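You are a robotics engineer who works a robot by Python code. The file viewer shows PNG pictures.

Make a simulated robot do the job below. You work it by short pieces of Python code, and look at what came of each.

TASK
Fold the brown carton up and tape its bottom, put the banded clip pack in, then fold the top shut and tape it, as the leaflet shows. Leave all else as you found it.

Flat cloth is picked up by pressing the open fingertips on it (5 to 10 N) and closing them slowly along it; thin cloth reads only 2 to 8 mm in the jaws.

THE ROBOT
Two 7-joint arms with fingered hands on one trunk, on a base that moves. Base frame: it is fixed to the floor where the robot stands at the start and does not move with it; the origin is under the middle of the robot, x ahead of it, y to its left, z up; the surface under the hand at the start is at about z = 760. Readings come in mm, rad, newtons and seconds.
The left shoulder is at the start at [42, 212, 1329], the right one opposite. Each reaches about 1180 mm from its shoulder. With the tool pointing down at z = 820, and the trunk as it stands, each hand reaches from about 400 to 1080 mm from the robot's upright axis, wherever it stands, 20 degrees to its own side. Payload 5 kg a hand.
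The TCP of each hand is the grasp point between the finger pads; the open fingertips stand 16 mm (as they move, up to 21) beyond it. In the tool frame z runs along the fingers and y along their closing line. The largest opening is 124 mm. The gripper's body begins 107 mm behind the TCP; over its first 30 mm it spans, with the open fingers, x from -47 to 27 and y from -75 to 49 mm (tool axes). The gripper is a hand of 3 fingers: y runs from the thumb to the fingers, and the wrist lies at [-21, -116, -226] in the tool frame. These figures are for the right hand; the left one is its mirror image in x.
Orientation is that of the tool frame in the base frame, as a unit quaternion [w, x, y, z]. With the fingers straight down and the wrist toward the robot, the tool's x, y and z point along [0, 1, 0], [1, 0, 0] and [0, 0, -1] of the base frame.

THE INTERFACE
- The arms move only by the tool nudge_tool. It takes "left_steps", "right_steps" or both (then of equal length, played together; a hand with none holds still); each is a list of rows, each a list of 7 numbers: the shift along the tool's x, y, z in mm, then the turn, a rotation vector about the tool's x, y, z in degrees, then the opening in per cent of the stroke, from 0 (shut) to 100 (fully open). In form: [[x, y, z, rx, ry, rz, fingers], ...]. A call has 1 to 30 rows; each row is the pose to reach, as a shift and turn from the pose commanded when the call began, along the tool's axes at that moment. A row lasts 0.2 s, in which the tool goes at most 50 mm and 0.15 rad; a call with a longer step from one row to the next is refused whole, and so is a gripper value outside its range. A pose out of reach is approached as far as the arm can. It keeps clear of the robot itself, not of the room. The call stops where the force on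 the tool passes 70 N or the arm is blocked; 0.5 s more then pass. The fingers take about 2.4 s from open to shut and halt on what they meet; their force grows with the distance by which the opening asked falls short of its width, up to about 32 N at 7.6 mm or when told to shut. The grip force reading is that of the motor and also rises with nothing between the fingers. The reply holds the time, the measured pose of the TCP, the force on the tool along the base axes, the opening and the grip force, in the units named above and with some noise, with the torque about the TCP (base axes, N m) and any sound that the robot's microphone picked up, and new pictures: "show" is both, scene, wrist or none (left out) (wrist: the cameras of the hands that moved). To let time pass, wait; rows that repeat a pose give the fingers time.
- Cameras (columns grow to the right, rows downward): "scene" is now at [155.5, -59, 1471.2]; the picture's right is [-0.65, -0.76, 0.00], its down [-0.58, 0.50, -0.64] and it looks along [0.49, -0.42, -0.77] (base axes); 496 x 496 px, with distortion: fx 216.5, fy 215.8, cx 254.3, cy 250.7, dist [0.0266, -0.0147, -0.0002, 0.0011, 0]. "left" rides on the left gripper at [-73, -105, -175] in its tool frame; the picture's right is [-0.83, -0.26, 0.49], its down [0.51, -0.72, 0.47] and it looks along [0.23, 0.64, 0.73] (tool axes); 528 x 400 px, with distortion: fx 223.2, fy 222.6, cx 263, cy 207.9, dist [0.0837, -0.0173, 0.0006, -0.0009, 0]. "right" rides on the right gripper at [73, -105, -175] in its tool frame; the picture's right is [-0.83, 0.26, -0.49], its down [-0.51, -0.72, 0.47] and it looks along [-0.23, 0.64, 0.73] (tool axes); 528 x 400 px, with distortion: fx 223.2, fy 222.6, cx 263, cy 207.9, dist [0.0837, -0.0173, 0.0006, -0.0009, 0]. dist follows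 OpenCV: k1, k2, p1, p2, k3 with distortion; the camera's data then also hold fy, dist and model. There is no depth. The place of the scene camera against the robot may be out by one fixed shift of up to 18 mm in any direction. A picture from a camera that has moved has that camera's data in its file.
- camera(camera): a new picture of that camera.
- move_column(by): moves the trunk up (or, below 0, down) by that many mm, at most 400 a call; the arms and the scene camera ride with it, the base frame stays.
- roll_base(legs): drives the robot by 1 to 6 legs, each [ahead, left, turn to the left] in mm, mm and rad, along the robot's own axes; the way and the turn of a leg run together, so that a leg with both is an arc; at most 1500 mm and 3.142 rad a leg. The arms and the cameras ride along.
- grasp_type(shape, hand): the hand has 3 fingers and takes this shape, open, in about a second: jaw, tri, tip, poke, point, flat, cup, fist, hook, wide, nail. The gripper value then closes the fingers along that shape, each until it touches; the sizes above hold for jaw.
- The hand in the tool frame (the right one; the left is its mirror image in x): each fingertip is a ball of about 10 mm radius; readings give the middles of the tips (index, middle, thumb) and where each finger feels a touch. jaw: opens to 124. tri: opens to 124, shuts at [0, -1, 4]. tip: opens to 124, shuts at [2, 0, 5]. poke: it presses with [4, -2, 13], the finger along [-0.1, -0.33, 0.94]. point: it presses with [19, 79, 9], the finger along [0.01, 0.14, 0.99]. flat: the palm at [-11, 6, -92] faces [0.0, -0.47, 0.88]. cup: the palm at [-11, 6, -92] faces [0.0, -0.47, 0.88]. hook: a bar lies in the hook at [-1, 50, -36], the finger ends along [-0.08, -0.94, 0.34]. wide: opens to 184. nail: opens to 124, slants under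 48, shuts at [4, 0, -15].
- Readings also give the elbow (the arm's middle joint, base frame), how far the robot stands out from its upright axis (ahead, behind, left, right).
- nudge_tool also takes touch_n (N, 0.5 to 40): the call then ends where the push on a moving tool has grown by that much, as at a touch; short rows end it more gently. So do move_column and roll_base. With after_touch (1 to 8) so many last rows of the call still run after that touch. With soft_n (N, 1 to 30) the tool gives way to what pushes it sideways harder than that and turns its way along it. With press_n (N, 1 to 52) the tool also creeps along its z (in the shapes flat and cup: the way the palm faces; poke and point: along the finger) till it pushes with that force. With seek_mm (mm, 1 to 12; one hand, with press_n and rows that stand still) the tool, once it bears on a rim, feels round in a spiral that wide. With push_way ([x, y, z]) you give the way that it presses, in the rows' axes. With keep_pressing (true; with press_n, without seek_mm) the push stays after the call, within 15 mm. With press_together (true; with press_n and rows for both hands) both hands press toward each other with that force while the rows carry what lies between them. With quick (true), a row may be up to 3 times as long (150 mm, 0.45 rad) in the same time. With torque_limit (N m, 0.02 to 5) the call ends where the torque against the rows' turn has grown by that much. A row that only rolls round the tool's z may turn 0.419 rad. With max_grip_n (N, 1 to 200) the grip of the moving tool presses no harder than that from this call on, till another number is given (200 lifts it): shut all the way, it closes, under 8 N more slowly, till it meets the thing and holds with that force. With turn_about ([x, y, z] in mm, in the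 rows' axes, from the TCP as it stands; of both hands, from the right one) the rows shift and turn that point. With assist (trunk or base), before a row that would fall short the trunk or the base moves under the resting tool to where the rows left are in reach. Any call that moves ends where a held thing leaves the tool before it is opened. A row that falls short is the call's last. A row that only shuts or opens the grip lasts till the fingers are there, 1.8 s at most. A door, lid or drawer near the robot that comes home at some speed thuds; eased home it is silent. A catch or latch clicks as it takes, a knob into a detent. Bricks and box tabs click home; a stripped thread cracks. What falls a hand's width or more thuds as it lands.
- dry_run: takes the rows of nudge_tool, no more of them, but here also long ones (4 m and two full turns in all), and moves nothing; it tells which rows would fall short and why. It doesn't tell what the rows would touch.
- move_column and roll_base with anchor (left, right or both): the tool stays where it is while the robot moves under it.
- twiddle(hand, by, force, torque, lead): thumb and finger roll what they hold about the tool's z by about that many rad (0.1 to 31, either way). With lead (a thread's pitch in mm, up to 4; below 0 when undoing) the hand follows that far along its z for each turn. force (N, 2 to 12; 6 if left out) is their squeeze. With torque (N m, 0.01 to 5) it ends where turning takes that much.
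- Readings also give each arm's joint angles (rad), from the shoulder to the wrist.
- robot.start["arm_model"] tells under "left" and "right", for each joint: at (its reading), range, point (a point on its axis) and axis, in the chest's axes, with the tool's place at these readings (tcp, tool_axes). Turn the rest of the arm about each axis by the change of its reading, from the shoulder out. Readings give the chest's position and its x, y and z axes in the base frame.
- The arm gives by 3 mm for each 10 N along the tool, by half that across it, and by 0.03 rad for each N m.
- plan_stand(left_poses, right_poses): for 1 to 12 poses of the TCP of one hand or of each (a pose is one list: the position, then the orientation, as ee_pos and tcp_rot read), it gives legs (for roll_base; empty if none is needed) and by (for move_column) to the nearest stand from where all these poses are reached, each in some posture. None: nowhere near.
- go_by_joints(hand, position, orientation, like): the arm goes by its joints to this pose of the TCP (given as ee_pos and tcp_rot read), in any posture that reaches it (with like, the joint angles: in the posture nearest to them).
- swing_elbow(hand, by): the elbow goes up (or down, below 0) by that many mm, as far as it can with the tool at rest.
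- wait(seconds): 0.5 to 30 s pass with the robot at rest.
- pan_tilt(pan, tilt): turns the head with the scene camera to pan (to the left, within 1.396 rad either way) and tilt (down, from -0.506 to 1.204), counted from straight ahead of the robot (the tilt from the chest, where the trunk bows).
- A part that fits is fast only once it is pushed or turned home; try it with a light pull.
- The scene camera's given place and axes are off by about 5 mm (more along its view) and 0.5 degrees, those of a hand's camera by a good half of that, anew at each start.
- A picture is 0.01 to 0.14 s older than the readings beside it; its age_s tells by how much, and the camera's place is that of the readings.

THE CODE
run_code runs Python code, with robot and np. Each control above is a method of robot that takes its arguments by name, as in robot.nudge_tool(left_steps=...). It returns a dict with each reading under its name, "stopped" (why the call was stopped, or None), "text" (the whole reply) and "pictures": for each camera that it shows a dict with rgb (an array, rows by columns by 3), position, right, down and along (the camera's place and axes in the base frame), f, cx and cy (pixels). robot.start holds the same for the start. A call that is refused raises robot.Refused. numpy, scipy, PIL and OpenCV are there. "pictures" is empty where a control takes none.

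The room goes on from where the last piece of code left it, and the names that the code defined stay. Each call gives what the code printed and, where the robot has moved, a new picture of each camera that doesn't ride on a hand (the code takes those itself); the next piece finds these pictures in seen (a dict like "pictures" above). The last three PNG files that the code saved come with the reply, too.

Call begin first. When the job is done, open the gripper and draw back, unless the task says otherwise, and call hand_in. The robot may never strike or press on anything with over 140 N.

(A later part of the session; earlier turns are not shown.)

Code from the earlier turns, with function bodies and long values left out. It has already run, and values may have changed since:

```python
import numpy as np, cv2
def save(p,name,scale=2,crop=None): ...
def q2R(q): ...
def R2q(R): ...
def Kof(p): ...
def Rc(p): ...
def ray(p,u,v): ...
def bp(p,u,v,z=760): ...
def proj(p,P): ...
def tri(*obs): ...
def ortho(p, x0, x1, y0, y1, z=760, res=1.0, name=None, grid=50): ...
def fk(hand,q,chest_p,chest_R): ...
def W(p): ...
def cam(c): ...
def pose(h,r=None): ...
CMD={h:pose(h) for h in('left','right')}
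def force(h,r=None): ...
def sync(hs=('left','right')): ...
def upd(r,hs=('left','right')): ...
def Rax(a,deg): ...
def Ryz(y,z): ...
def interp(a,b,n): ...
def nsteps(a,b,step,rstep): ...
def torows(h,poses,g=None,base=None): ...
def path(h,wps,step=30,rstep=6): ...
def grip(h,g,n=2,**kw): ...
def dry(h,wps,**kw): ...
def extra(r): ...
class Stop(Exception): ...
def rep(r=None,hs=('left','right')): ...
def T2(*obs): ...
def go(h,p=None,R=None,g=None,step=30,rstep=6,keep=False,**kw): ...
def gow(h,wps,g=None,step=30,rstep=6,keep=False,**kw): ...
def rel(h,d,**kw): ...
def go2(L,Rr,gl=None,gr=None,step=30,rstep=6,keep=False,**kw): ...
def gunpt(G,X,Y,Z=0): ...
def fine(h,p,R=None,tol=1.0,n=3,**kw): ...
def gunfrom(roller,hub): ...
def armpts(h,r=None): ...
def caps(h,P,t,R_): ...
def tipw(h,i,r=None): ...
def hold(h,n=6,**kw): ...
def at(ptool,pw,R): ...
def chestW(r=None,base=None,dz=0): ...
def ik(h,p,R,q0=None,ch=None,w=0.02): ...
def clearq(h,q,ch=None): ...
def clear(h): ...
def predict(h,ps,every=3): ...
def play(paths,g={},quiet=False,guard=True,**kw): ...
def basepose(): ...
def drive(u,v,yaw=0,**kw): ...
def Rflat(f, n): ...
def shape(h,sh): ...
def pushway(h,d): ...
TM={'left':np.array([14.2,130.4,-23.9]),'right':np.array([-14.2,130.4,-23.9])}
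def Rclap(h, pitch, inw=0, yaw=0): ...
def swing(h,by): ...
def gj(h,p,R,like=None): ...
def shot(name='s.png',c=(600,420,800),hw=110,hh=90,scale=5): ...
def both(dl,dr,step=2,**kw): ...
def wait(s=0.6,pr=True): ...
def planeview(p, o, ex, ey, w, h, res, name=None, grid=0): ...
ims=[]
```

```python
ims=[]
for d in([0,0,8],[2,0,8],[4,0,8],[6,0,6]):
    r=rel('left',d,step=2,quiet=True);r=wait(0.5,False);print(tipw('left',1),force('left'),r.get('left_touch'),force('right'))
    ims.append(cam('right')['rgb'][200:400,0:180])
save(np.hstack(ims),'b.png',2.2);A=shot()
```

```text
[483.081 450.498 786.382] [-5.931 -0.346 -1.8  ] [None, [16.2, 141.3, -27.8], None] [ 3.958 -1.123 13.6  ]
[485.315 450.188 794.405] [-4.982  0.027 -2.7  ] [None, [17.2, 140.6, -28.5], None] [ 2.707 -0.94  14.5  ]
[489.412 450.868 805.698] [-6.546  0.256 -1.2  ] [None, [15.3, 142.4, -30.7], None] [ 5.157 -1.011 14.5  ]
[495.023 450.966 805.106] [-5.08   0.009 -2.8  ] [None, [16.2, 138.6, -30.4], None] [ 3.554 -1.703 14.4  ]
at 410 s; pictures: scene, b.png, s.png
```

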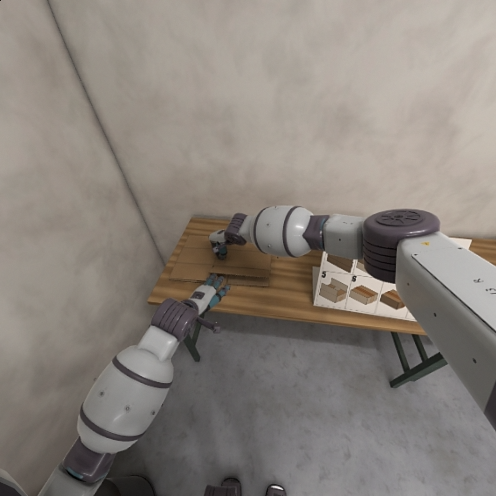

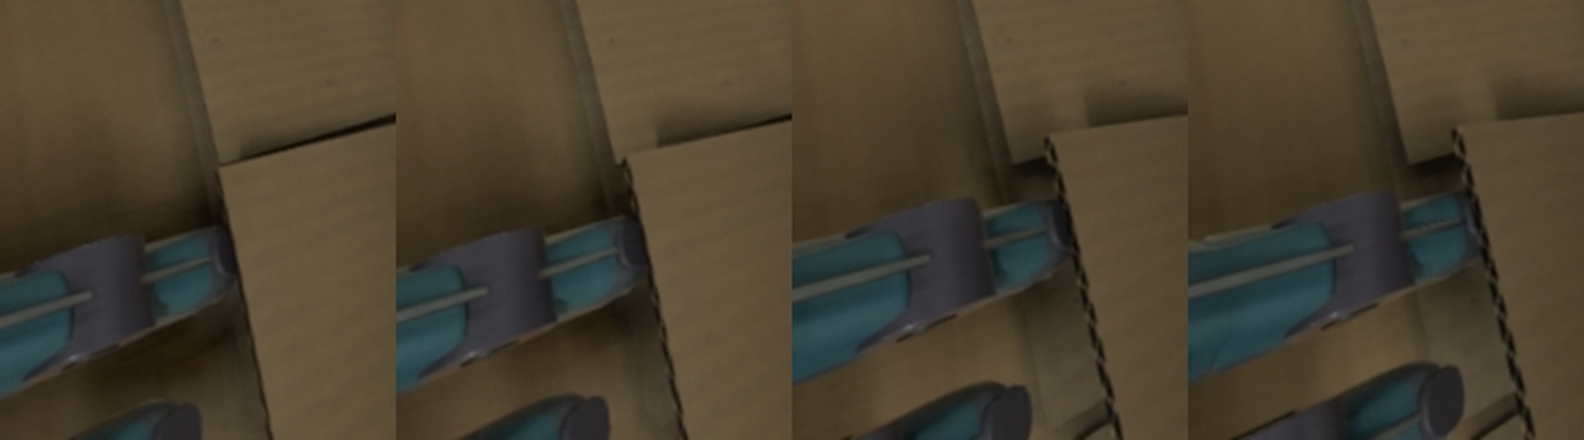

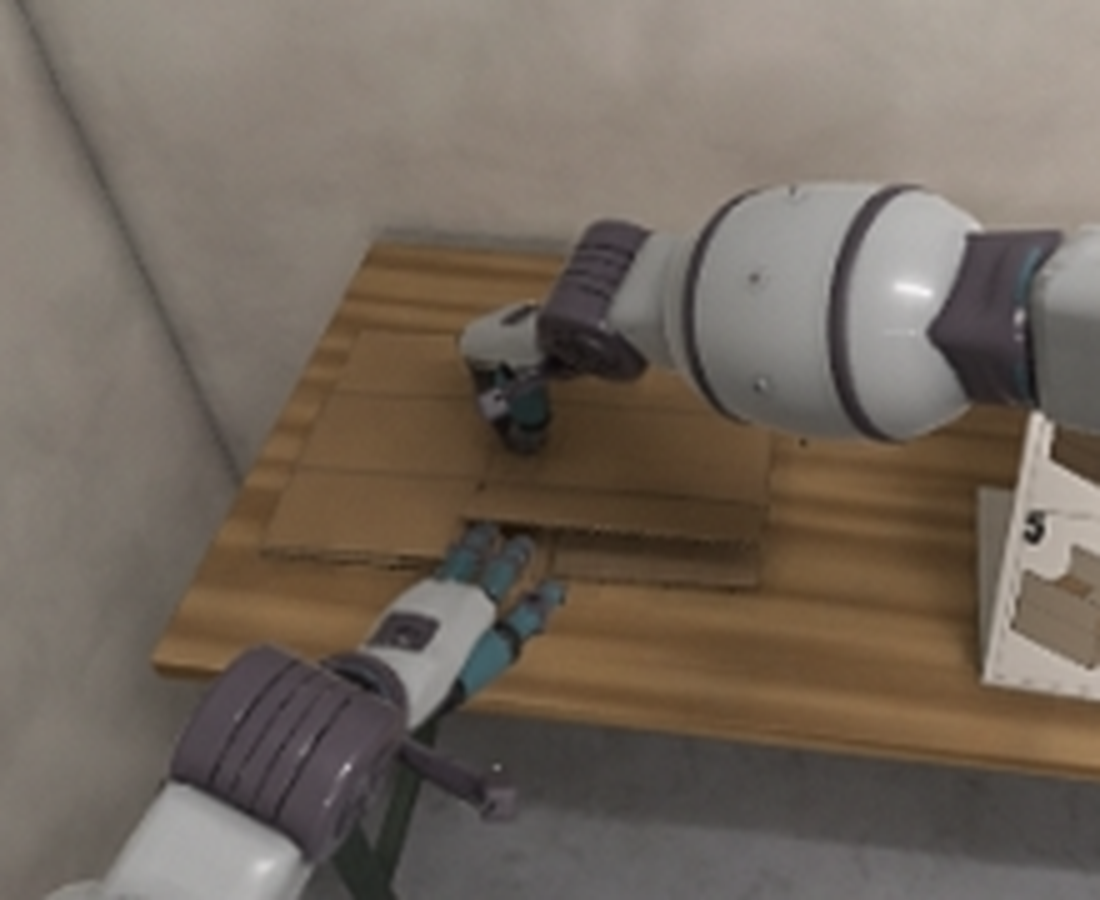

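```python
ims=[]
for d in([6,0,-4],[8,0,-6],[6,0,-12]):
    r=rel('left',d,step=2,quiet=True);r=wait(0.5,False);print(tipw('left',1),force('left'),r.get('left_touch'),force('right'))
    ims.append(cam('right')['rgb'][200:400,0:220])
save(np.hstack(ims),'b.png',2.2);A=shot()
```

```text
[500.889 450.878 802.576] [-3.643 -0.649 -1.5  ] [None, [14.8, 132.5, -37.0], None] [ 3.737 -0.452 14.8  ]
[509.448 451.039 799.928] [-2.155  0.124 -1.3  ] [None, [17.1, 137.1, -31.9], None] [ 1.698 -0.409 15.4  ]
[515.28  450.678 790.713] [-1.709 -0.101 -1.7  ] [None, [14.7, 124.3, -55.4], None] [ 3.54  -0.487 15.5  ]
at 416 s; pictures: scene, b.png, s.png
```

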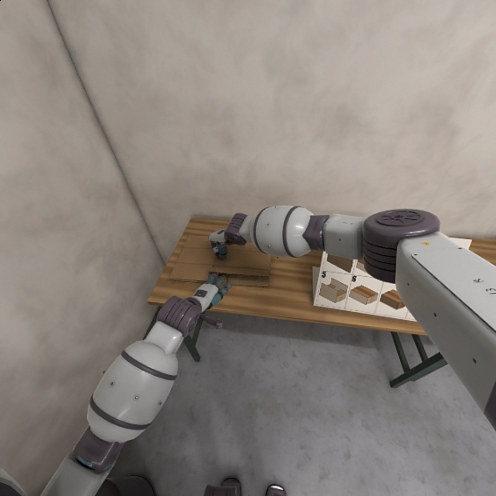

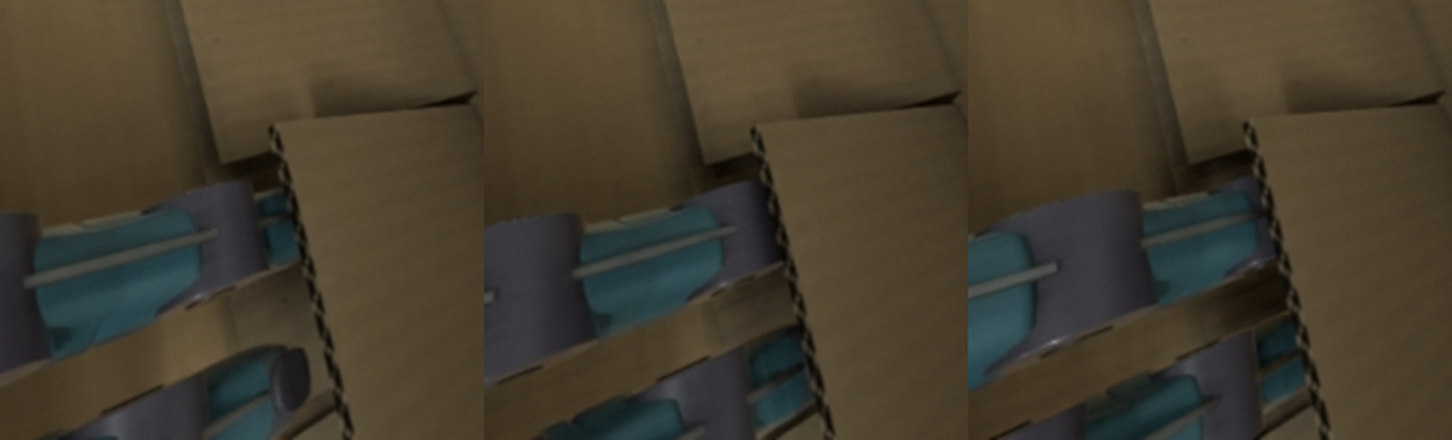

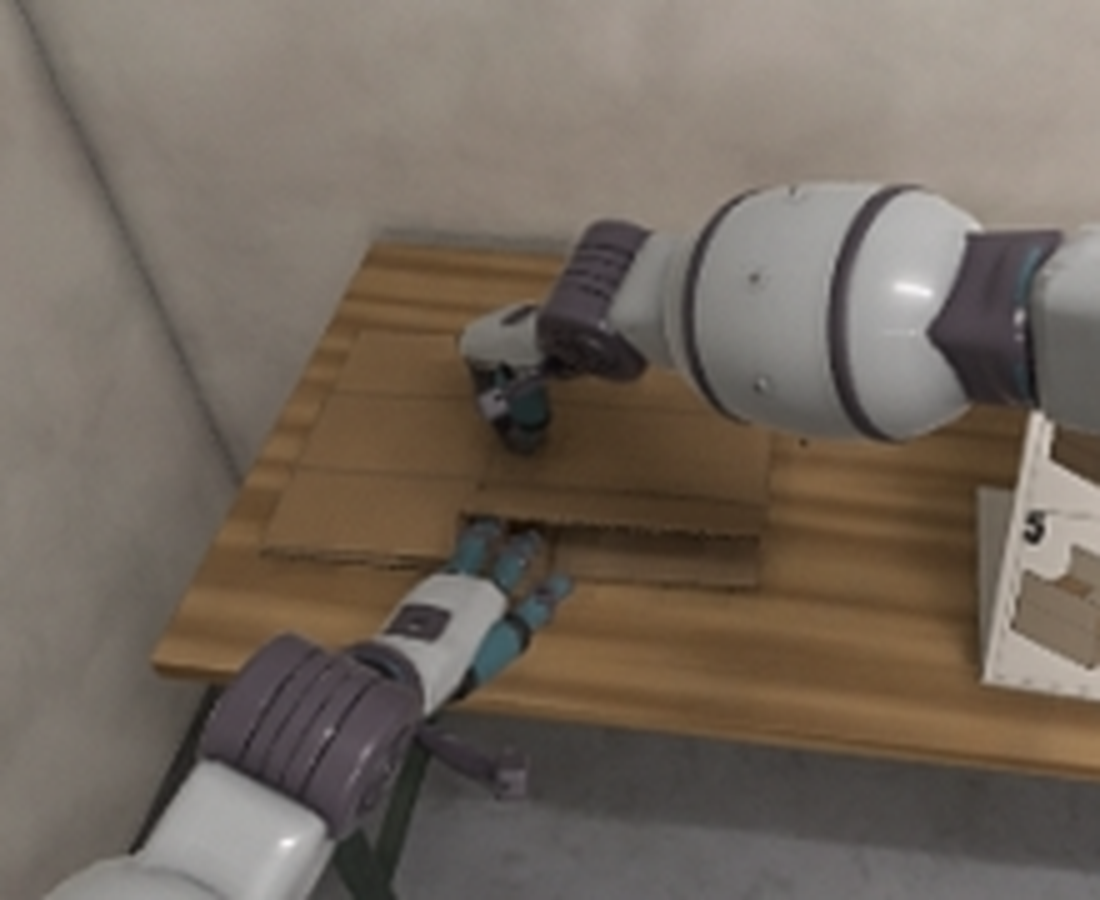

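```python
r=rel('left',[0,0,-30],step=3,touch_n=5);print(tipw('left',1))
r=hold('left',8,press_n=14,push_way=pushway('left',[0,0,-1]),keep_pressing=True);print(tipw('left',1),tipw('left',0),tipw('left',2))
r=go('right',[590,380,900],None,step=20)
r=go('right',[500,260,920],None)
shape('right','flat')
a=np.radians(20);RRf=Rax('z',35)@Rflat([np.cos(a),0,-np.sin(a)],[0,0,-1])
r=go('right',at(TM['right'],[455,305,850],RRf),RRf);print(clear('right'));rep()
A=shot();save(cam('right'),'b.png')
```

```text
L p [387.3 435.7 727.3] y [0.99 0.   0.13] z [ 0.13  0.   -0.99] F [-1.4 -0.1  2.8] T [ 0.04 -0.45 -0.04] w 0.0 g 0.1 q [ 0.13  0.33 -0.21  2.03  0.03 -1.05  0.36]
  >> left_touch: [-, [14.7, 131.2, -18.6], -] | stopped in row 9 (left hand): the force on the tool changed by as much as was asked; the commanded pose now lies on the row's line, as far along as the tool got
[514.997 450.266 769.72 ]
L p [389.6 436.6 722.6] y [0.99 0.   0.17] z [ 0.17  0.01 -0.99] F [-0.4  0.5 12. ] T [ 0.14 -1.53  0.06] w 0.0 g 0.0 q [ 0.11  0.32 -0.21  2.02  0.   -0.99  0.37]
  >> left_touch: [[-16.0, 118.4, -21.8], [15.0, 132.8, -19.5], -]
[516.119 452.075 771.521] [501.653 420.42  772.948] [448.538 384.958 791.105]
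R p [586.5 379.  893. ] y [0.71 0.71 0.01] z [ 0.    0.01 -1.  ] F [-0.7 -0.2 -0.7] T [-0.02 -0.    0.01] w 0.0 g 32.1 q [ 1.72  0.32 -1.82  1.47  1.07 -0.69  0.64]
  >> left_touch: [-, [15.8, 131.2, -17.9], -]
R p [499.7 262.4 918.2] y [0.71 0.71 0.01] z [ 0.01  0.01 -1.  ] F [0.4 1.  0.3] T [ 0.03 -0.01  0.01] w 0.0 g 32.6 q [ 1.74  0.63 -1.83  1.85  0.94 -0.74  0.74]
  >> left_touch: [-, [15.0, 130.1, -17.4], -]
R p [345.8 243.5 808.1] y [0.81 0.57 0.14] z [ 0.12  0.08 -0.99] F [0.8 0.2 1.1] T [-0.04  0.02 -0.01] w 0.0 g 0.1 q [ 1.33  0.75 -1.78  2.15  0.15 -0.96  1.25]
  >> left_touch: [-, [14.8, 129.2, -17.2], -]
{'leaf': 194, 'wall': 560, 'lwall': 706, 'table': 999, 'elbow': array([ 193., -282., 1136.])}
L p [390.7 436.6 724.5] y [ 0.98 -0.    0.17] z [ 0.17  0.01 -0.98] F [ 0.4 -0.1 14.6] T [ 0.23 -1.81  0.01] w 0.0 g 0.1 q [ 0.12  0.32 -0.21  2.02 -0.   -0.98  0.37]
R p [345.8 243.5 808.1] y [0.81 0.57 0.14] z [ 0.12  0.08 -0.99] F [0.8 0.2 1.1] T [-0.04  0.02 -0.01] w 0.0 g 0.1 q [ 1.33  0.75 -1.78  2.15  0.15 -0.96  1.25]
  >> left_touch: [-, [14.8, 129.2, -17.2], -]
at 428 s; pictures: scene, s.png, b.png
```

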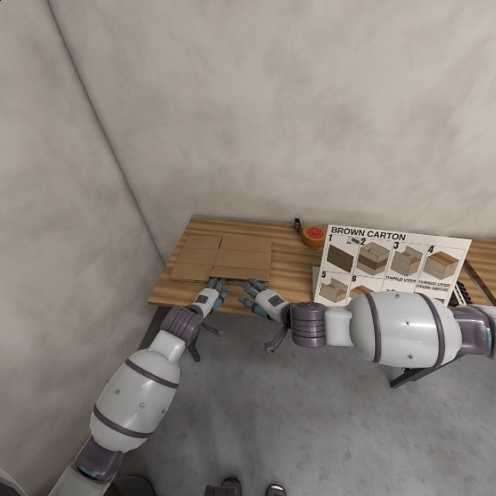

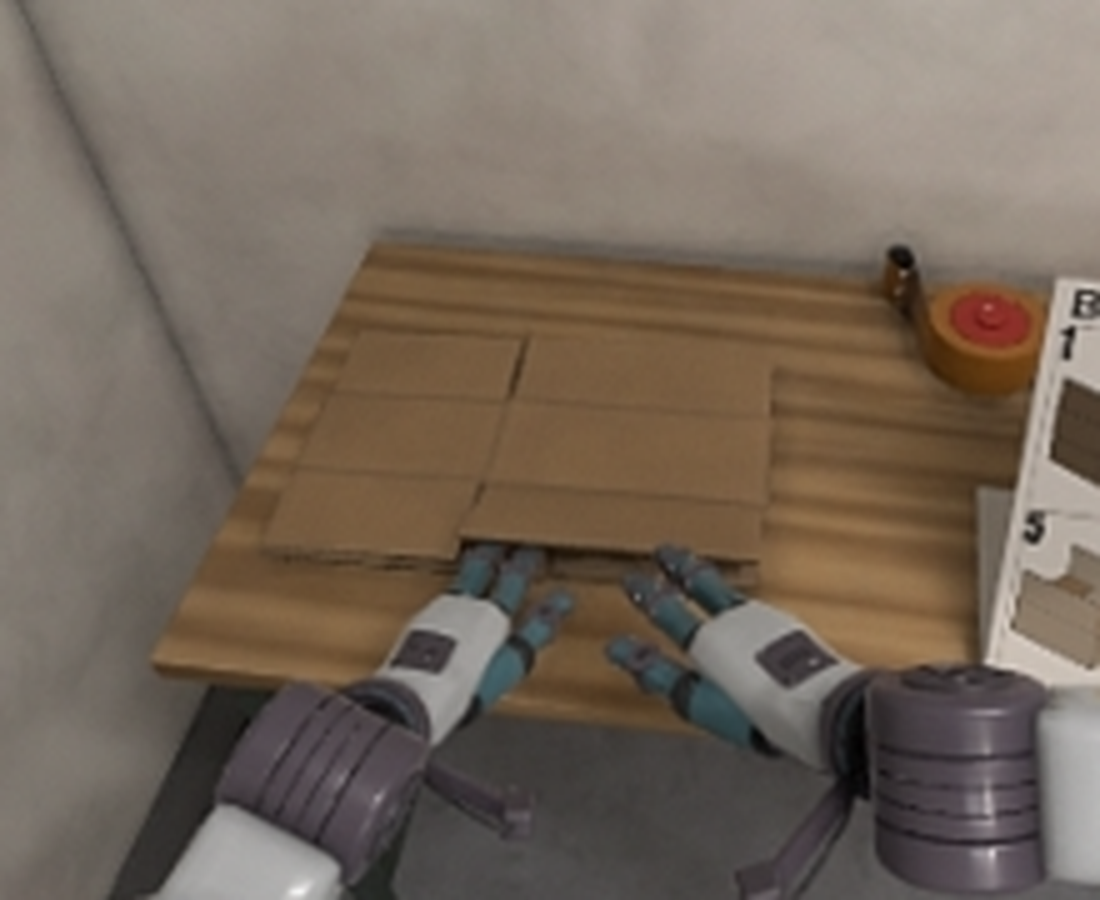

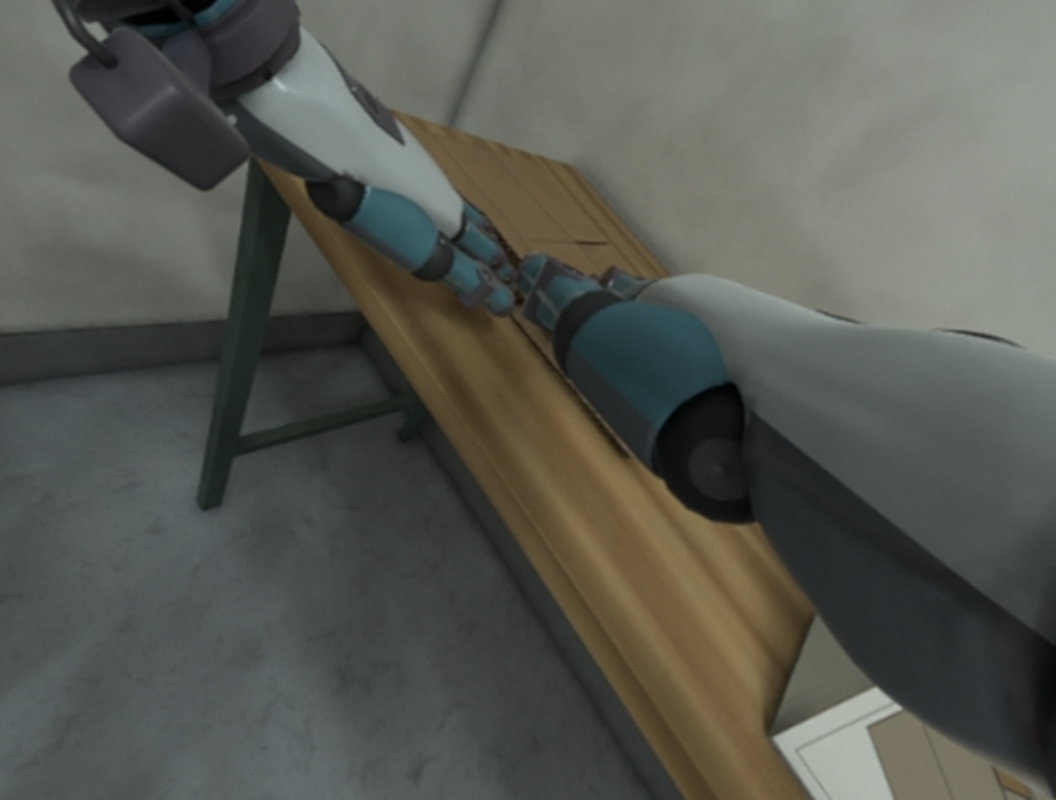

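```python
def tipgo(h,pw,R=None,**kw):
    R=CMD[h][1] if R is None else R
    return go(h,at(TM[h],pw,R),R,**kw)
def st(hs=('left','right'),t=0.5):
    r=wait(t,False)
    for h in hs: print(' ',h,'tip',tipw(h,1).round(1),'F',force(h).round(1),r.get(h+'_touch'))
r=tipgo('right',[470,305,783],RRf,step=15)
fine('right',at(TM['right'],[472,307,781],RRf),RRf)
r=tipgo('right',[505,320,781],RRf,step=3,touch_n=6);st()
for d in([10,5,10],[8,3,12]):
    r=rel('right',d,step=3,quiet=True);st()
A=shot()
```

```text
R p [359.2 245.2 741.7] y [0.81 0.57 0.14] z [ 0.11  0.08 -0.99] F [ 0.7 -0.2 -0.9] T [-0.03 -0.01  0.01] w 0.0 g 0.0 q [ 1.26  0.71 -1.79  2.01  0.07 -0.87  1.29]
  >> left_touch: [-, [15.4, 130.2, -17.4], -]
R p [361.1 245.7 738.4] y [0.81 0.57 0.14] z [ 0.11  0.08 -0.99] F [ 0.2  0.  -0.7] T [-0.02 -0.   -0.02] w 0.0 g 0.0 q [ 1.26  0.7  -1.79  2.    0.07 -0.86  1.29]
  >> left_touch: [-, [14.0, 130.4, -16.4], -]
R p [391.9 258.9 739.8] y [0.81 0.57 0.14] z [ 0.11  0.08 -0.99] F [-0.9 -0.4 -0.7] T [-0.04 -0.01  0.02] w 0.0 g 0.0 q [ 1.29  0.66 -1.78  1.93  0.13 -0.83  1.26]
  >> left_touch: [-, [15.9, 130.7, -17.5], -] | right_touch: [-, [-18.3, 121.8, -48.8], -]
  left tip [515.1 452.6 770.3] F [-0.1  0.1 14.1] [None, [15.3, 129.8, -17.5], None]
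  right tip [503.2 319.9 782.5] F [-0.9 -0.4 -1.3] [None, [-19.6, 123.1, -49.0], None]
  left tip [515.5 452.7 770.2] F [ 1.6 -0.4 14.3] [None, [14.6, 130.4, -17.4], None]
  right tip [515.8 326.4 792.7] F [-0.8 -0.7 -1.6] [None, [-18.2, 111.8, -54.9], None]
  left tip [515.5 452.4 770.6] F [ 0.9 -0.6 15.4] [None, [15.1, 130.5, -16.7], None]
  right tip [524.9 328.6 800.7] F [-2.6 -0.3 -2.6] [None, [-19.3, 107.4, -62.1], None]
at 437 s; pictures: scene, s.png
```

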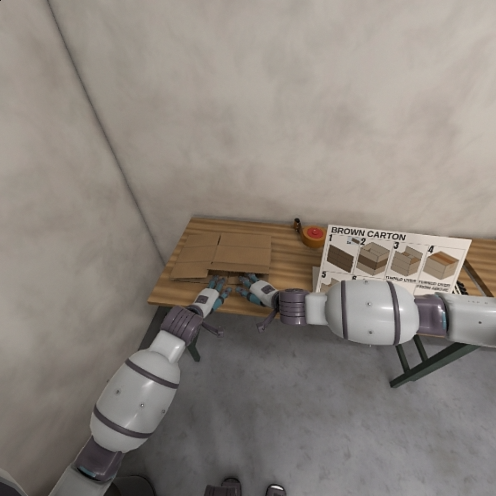

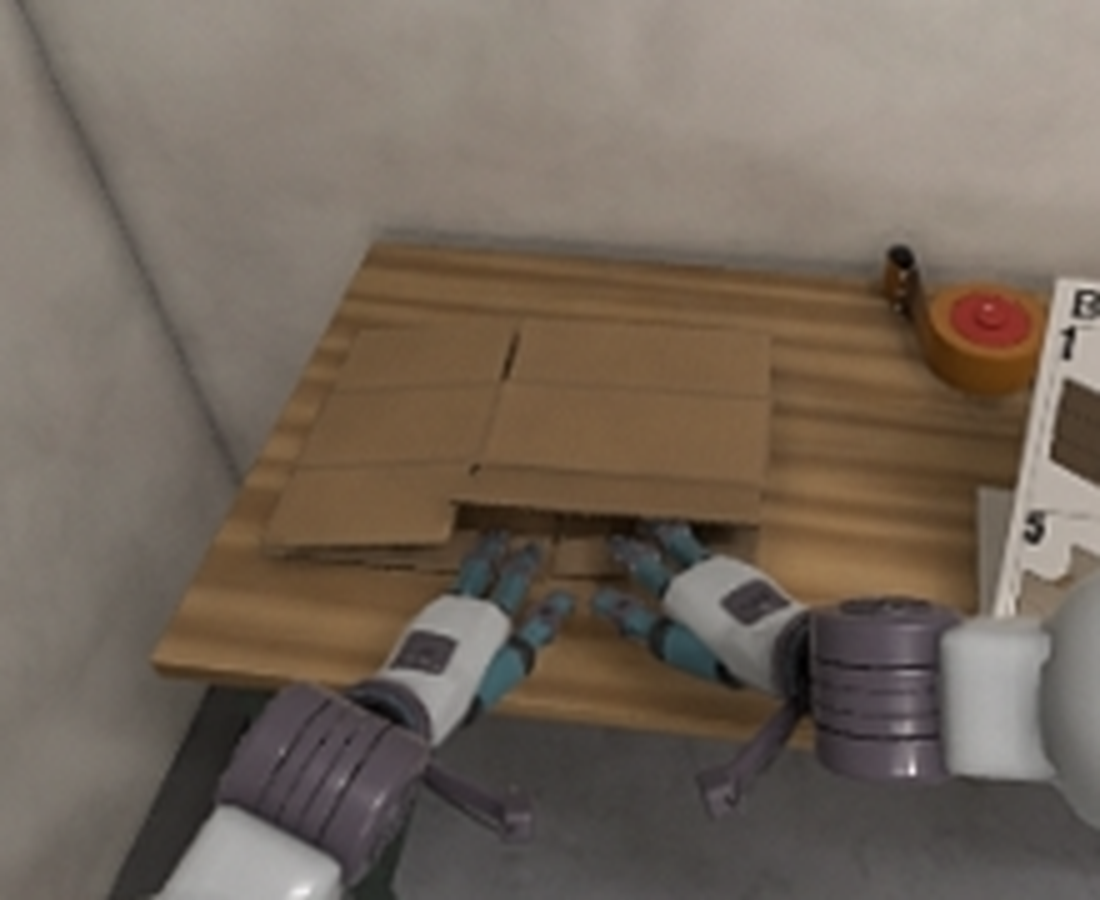

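```python
def Rpalmdown(pitch,yaw):
    a=np.radians(pitch);return Rax('z',yaw)@Rflat([np.cos(a),0,-np.sin(a)],[0,0,-1])
for pw_,pit in(([535,335,816],14),([550,345,835],8),([565,358,855],3)):
    r=tipgo('right',pw_,Rpalmdown(pit,35),step=4,rstep=1.5,quiet=True);st()
A=shot()
```

```text
left tip [515.6 452.3 770.3] F [ 2.1  0.5 14.7] [None, [14.9, 129.6, -16.5], None]
  right tip [534.3 332.3 815.8] F [-1.9 -0.3 -0.5] [None, [-19.7, 97.4, -64.1], None]
  left tip [514.5 452.4 771.7] F [-1.2 -0.4 14.5] [None, [15.3, 130.2, -17.0], None]
  right tip [550.1 346.7 837.1] F [-1.6  0.8 -3.1] [None, [-18.0, 124.3, -46.8], None]
  left tip [515.2 450.9 770.2] F [-0.3 -0.2 15.5] [None, [14.4, 130.0, -17.3], None]
  right tip [564.4 355.7 853.5] F [-2.   1.9 -2.7] [None, [-16.7, 123.9, -47.2], None]
at 444 s; pictures: scene, s.png
```

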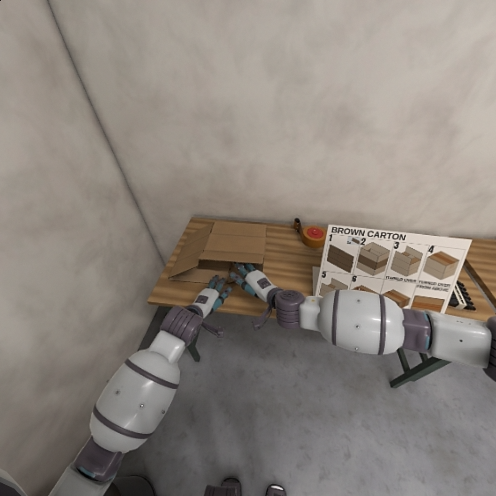

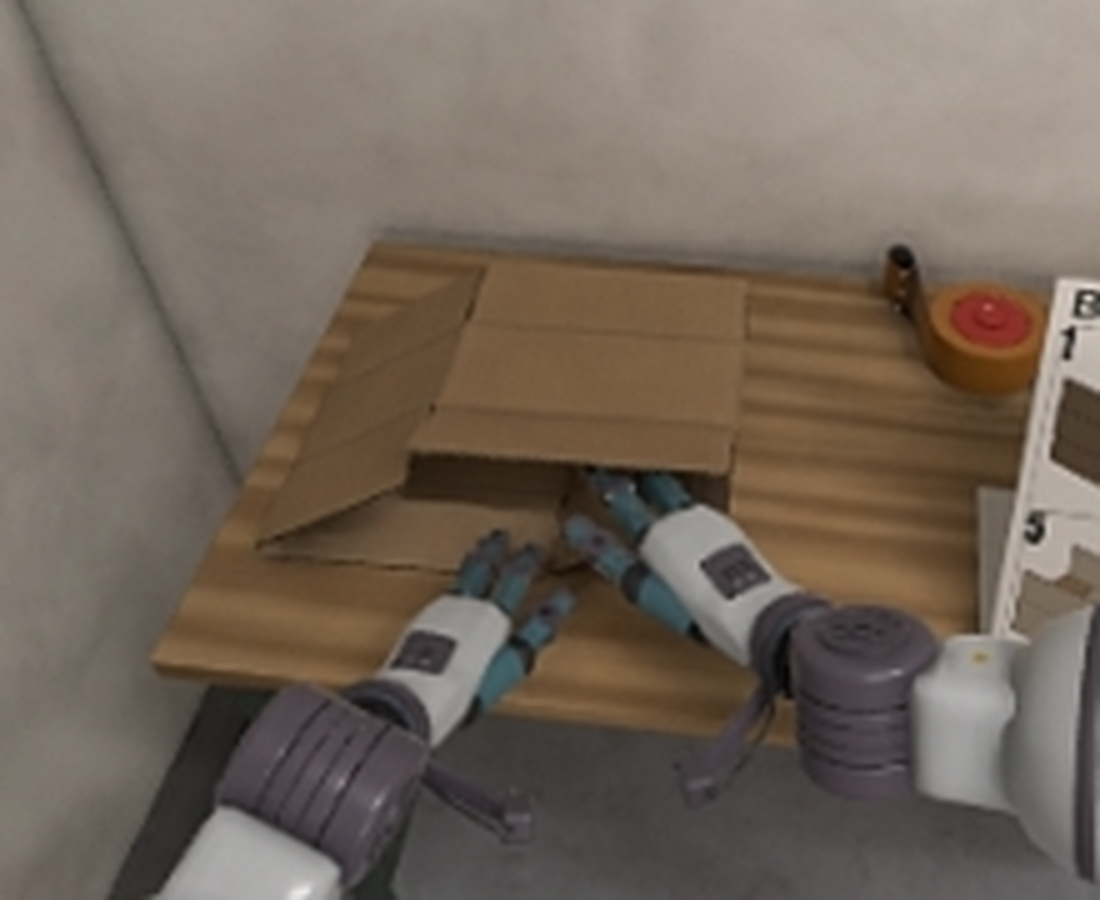

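```python
for pw_,pit in(([572,375,866],3),([575,392,876],3)):
    r=tipgo('right',pw_,Rpalmdown(pit,35),step=4,rstep=1.5,quiet=True);st()
A=shot('a.png')
r=tipgo('right',[545,385,845],None,step=5,quiet=True);st()
r=tipgo('right',[450,330,835],None,step=8,quiet=True);st()
A=shot()
```

```text
left tip [515.1 450.1 769.2] F [ 1.8 -0.3 13.5] [None, [14.6, 130.7, -18.2], None]
  right tip [574.4 374.1 866.4] F [-1.5 -0.1 -1.3] [None, [-17.1, 123.2, -46.3], None]
  left tip [515.1 450.1 769.7] F [-0.5  0.1 14.7] [None, [14.5, 130.1, -17.0], None]
  right tip [575.6 388.1 879.1] F [-0.9 -0.1 -1.8] [None, [-16.3, 99.6, -72.4], None]
  left tip [515.  450.1 769.6] F [ 0.6 -0.1 14.1] [None, [15.4, 129.7, -16.7], None]
  right tip [543.9 384.9 839.1] F [-1.5 -0.2  0. ] [None, [-20.7, 132.6, -29.0], None]
  left tip [515.  450.1 769.7] F [-0.6  0.4 13.8] [None, [14.2, 129.5, -16.4], None]
  right tip [449.1 329.2 836.8] F [ 0.  -0.2  0.6] None
at 456 s; pictures: scene, a.png, s.png
```

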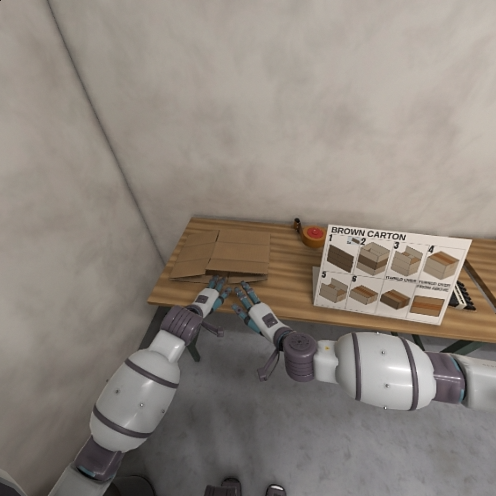

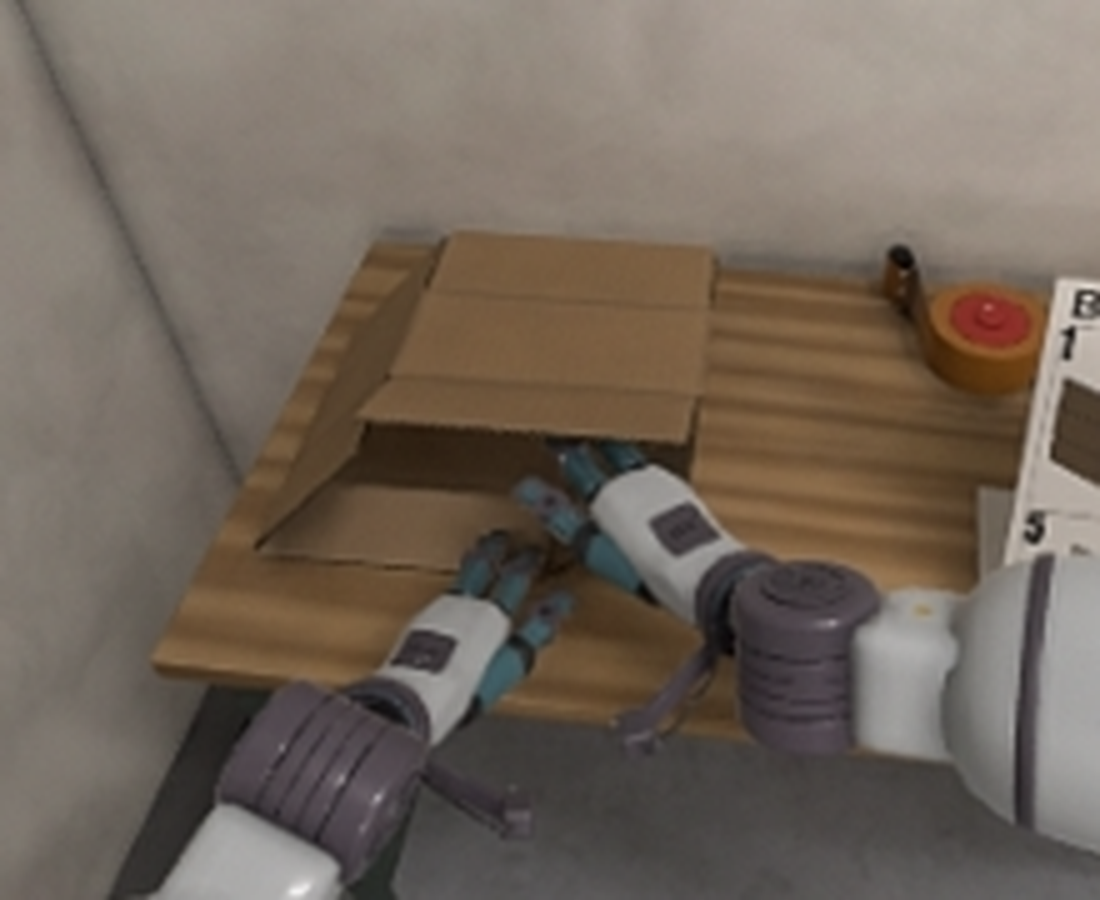

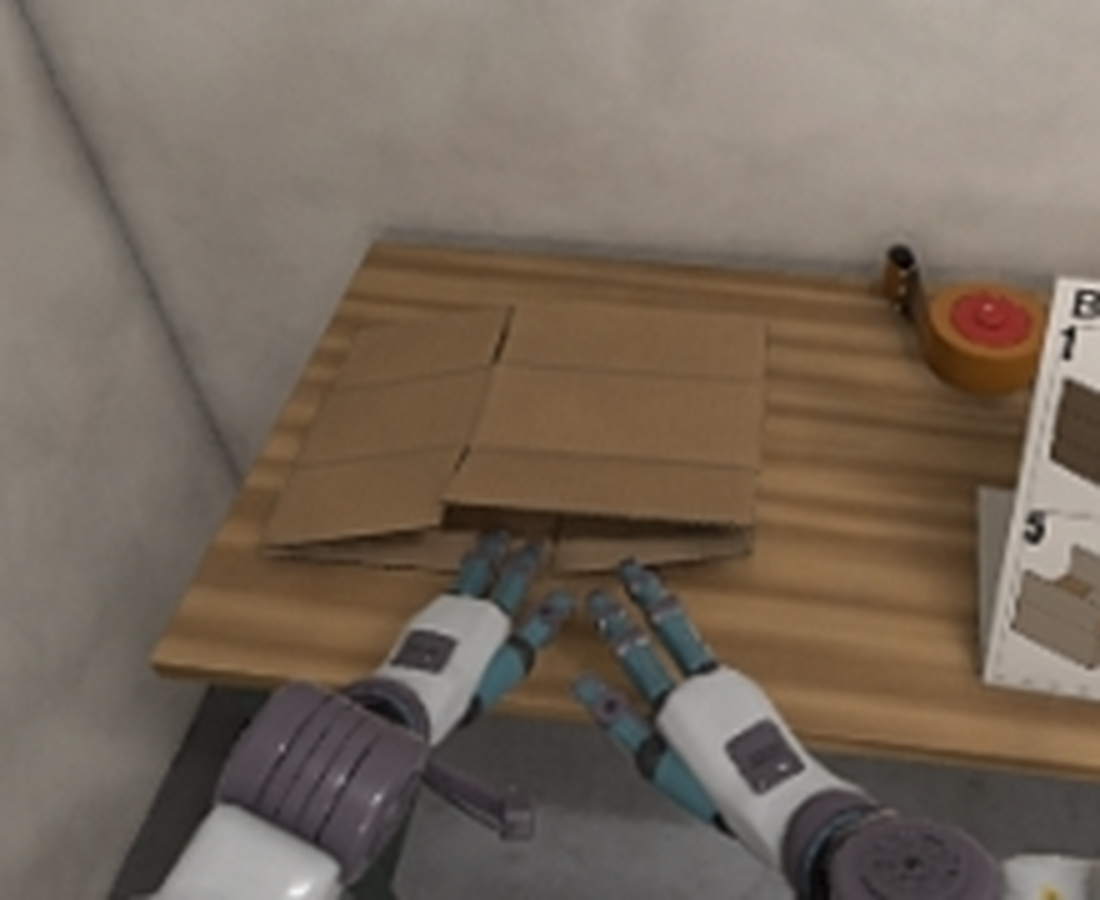

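```python
r=rel('left',[0,0,12],step=4,quiet=True);sync(['left'])
r=tipgo('left',[500,455,777],Rpalmdown(20,0),step=5,quiet=True);st(['left'])
for pit,inw in((45,25),(55,25),(60,20)):
    R_=Rclap('right',pit,inw);q,e,ea=ik('right',at(TM['right'],[600,230,795],R_),R_);print(pit,inw,e,q,clearq('right',q))
RR=Rclap('right',55,25)
r=tipgo('right',[470,230,880],RR);r=tipgo('right',[590,215,860],RR,step=20);print(clear('right'))
B=cam('right');save(B,'b.png');A=shot()
```

```text
left tip [498.7 457.3 770.2] F [ 0.4 -0.5  2.1] [None, [15.1, 129.5, -14.5], None]
45 25 0.031060680259300585 [ 1.329  0.795 -1.637  1.738  0.892 -0.111  2.442] {'leaf': 32, 'wall': 387, 'lwall': 778, 'table': 103, 'elbow': array([ 186., -297., 1144.])}
55 25 0.014606649040067027 [ 1.071  0.79  -1.381  1.745  0.619 -0.108  2.407] {'leaf': 36, 'wall': 405, 'lwall': 778, 'table': 83, 'elbow': array([ 136., -296., 1077.])}
60 20 0.006739793906805552 [ 0.834  0.718 -1.111  1.777  0.427 -0.24   2.354] {'leaf': 52, 'wall': 419, 'lwall': 764, 'table': 75, 'elbow': array([  87., -272., 1011.])}
R p [370.9 263.1 967. ] y [ 0.82 -0.06 -0.57] z [ 0.04  1.   -0.04] F [ 0.2  1.1 -0.5] T [ 0.03 -0.    0.01] w 0.0 g 0.0 q [ 0.8   0.92 -1.11  2.18  0.4  -0.39  2.53]
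  >> left_touch: [-, [14.7, 130.2, -16.0], -]
R p [493.  243.8 946.1] y [ 0.82 -0.05 -0.57] z [ 0.04  1.   -0.02] F [0.9 0.1 0.2] T [0.02 0.   0.  ] w 0.0 g 0.0 q [ 1.12  0.87 -1.36  1.88  0.69 -0.17  2.4 ]
  >> left_touch: [-, [15.3, 130.6, -17.0], -]
   clearance right {'leaf': 54, 'wall': 415, 'lwall': 794, 'table': 147, 'elbow': array([ 129., -325., 1112.])}
{'leaf': 54, 'wall': 415, 'lwall': 794, 'table': 147, 'elbow': array([ 129., -325., 1112.])}
at 465 s; pictures: scene, b.png, s.png
```

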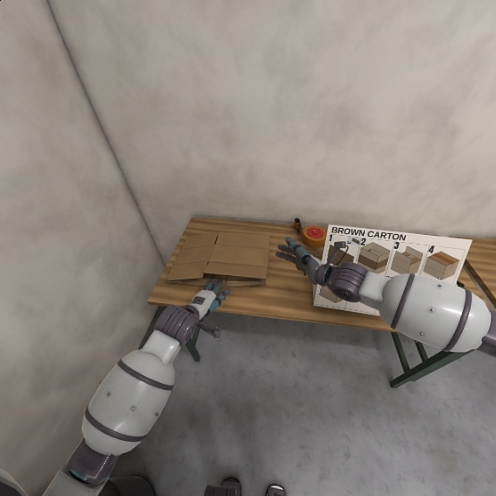

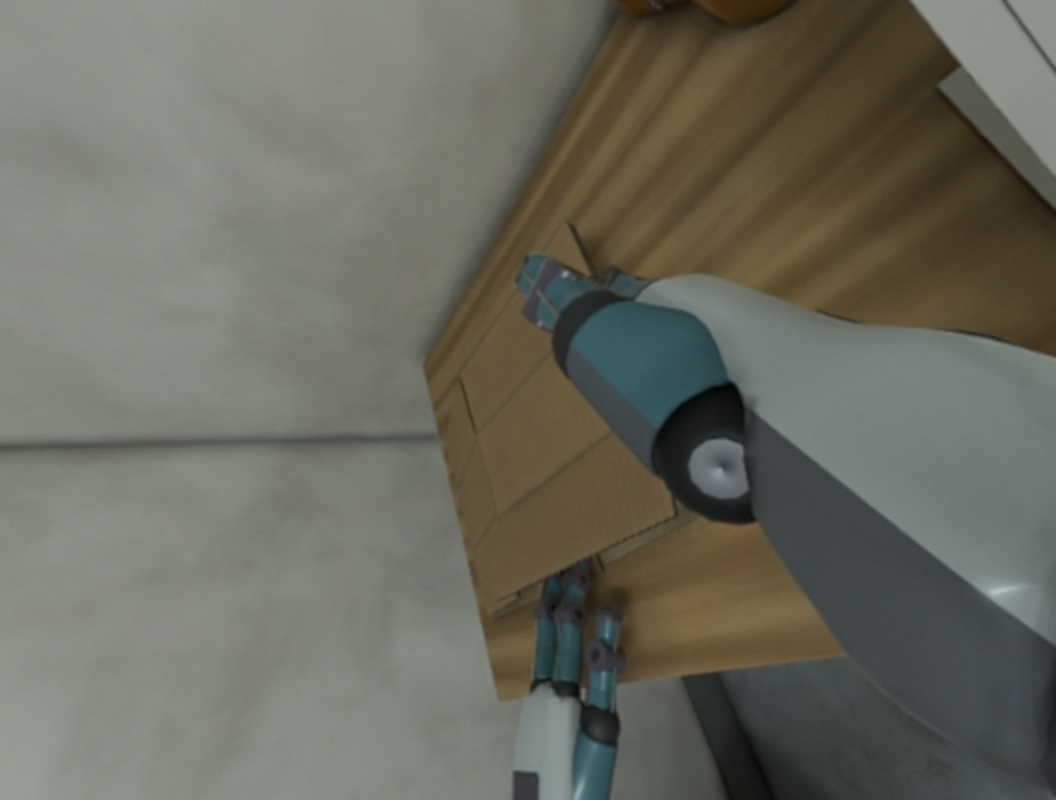

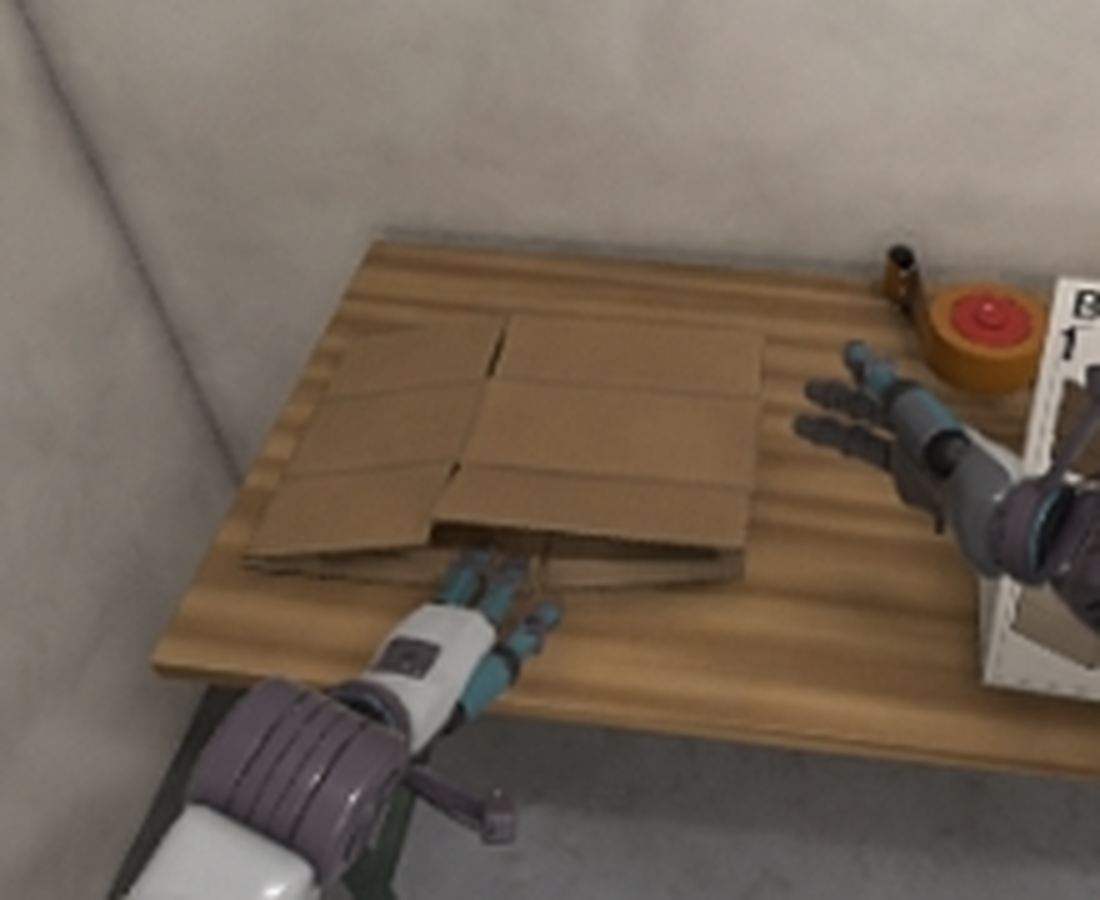

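```python
r=rel('left',[8,20,-1],step=4,quiet=True);st(['left'])
r=rel('left',[0,0,8],step=3,quiet=True);st(['left'])
r=rel('left',[-3,50,0],step=5,touch_n=3);st(['left'])
B=cam('right');A=shot();ortho(B,420,800,200,720,763,0.6,'b.png',50)
```

```text
left tip [507.3 474.4 770.1] F [-0.5 -2.8  5.3] [None, [14.8, 130.1, -17.7], None]
  left tip [507.2 476.6 774.3] F [ 0.  -0.1 -0.5] None
L p [375.3 510.4 737.7] y [0.99 0.   0.11] z [ 0.11 -0.   -0.99] F [ 0.6 -0.3 -0.4] T [-0.02 -0.05 -0.01] w 0.0 g 0.0 q [ 0.09  0.44 -0.11  2.05  0.19 -1.03  0.33]
  left tip [502.9 525.5 775.3] F [-0.1  0.2 -0.3] None
at 473 s; pictures: scene, s.png, b.png
```

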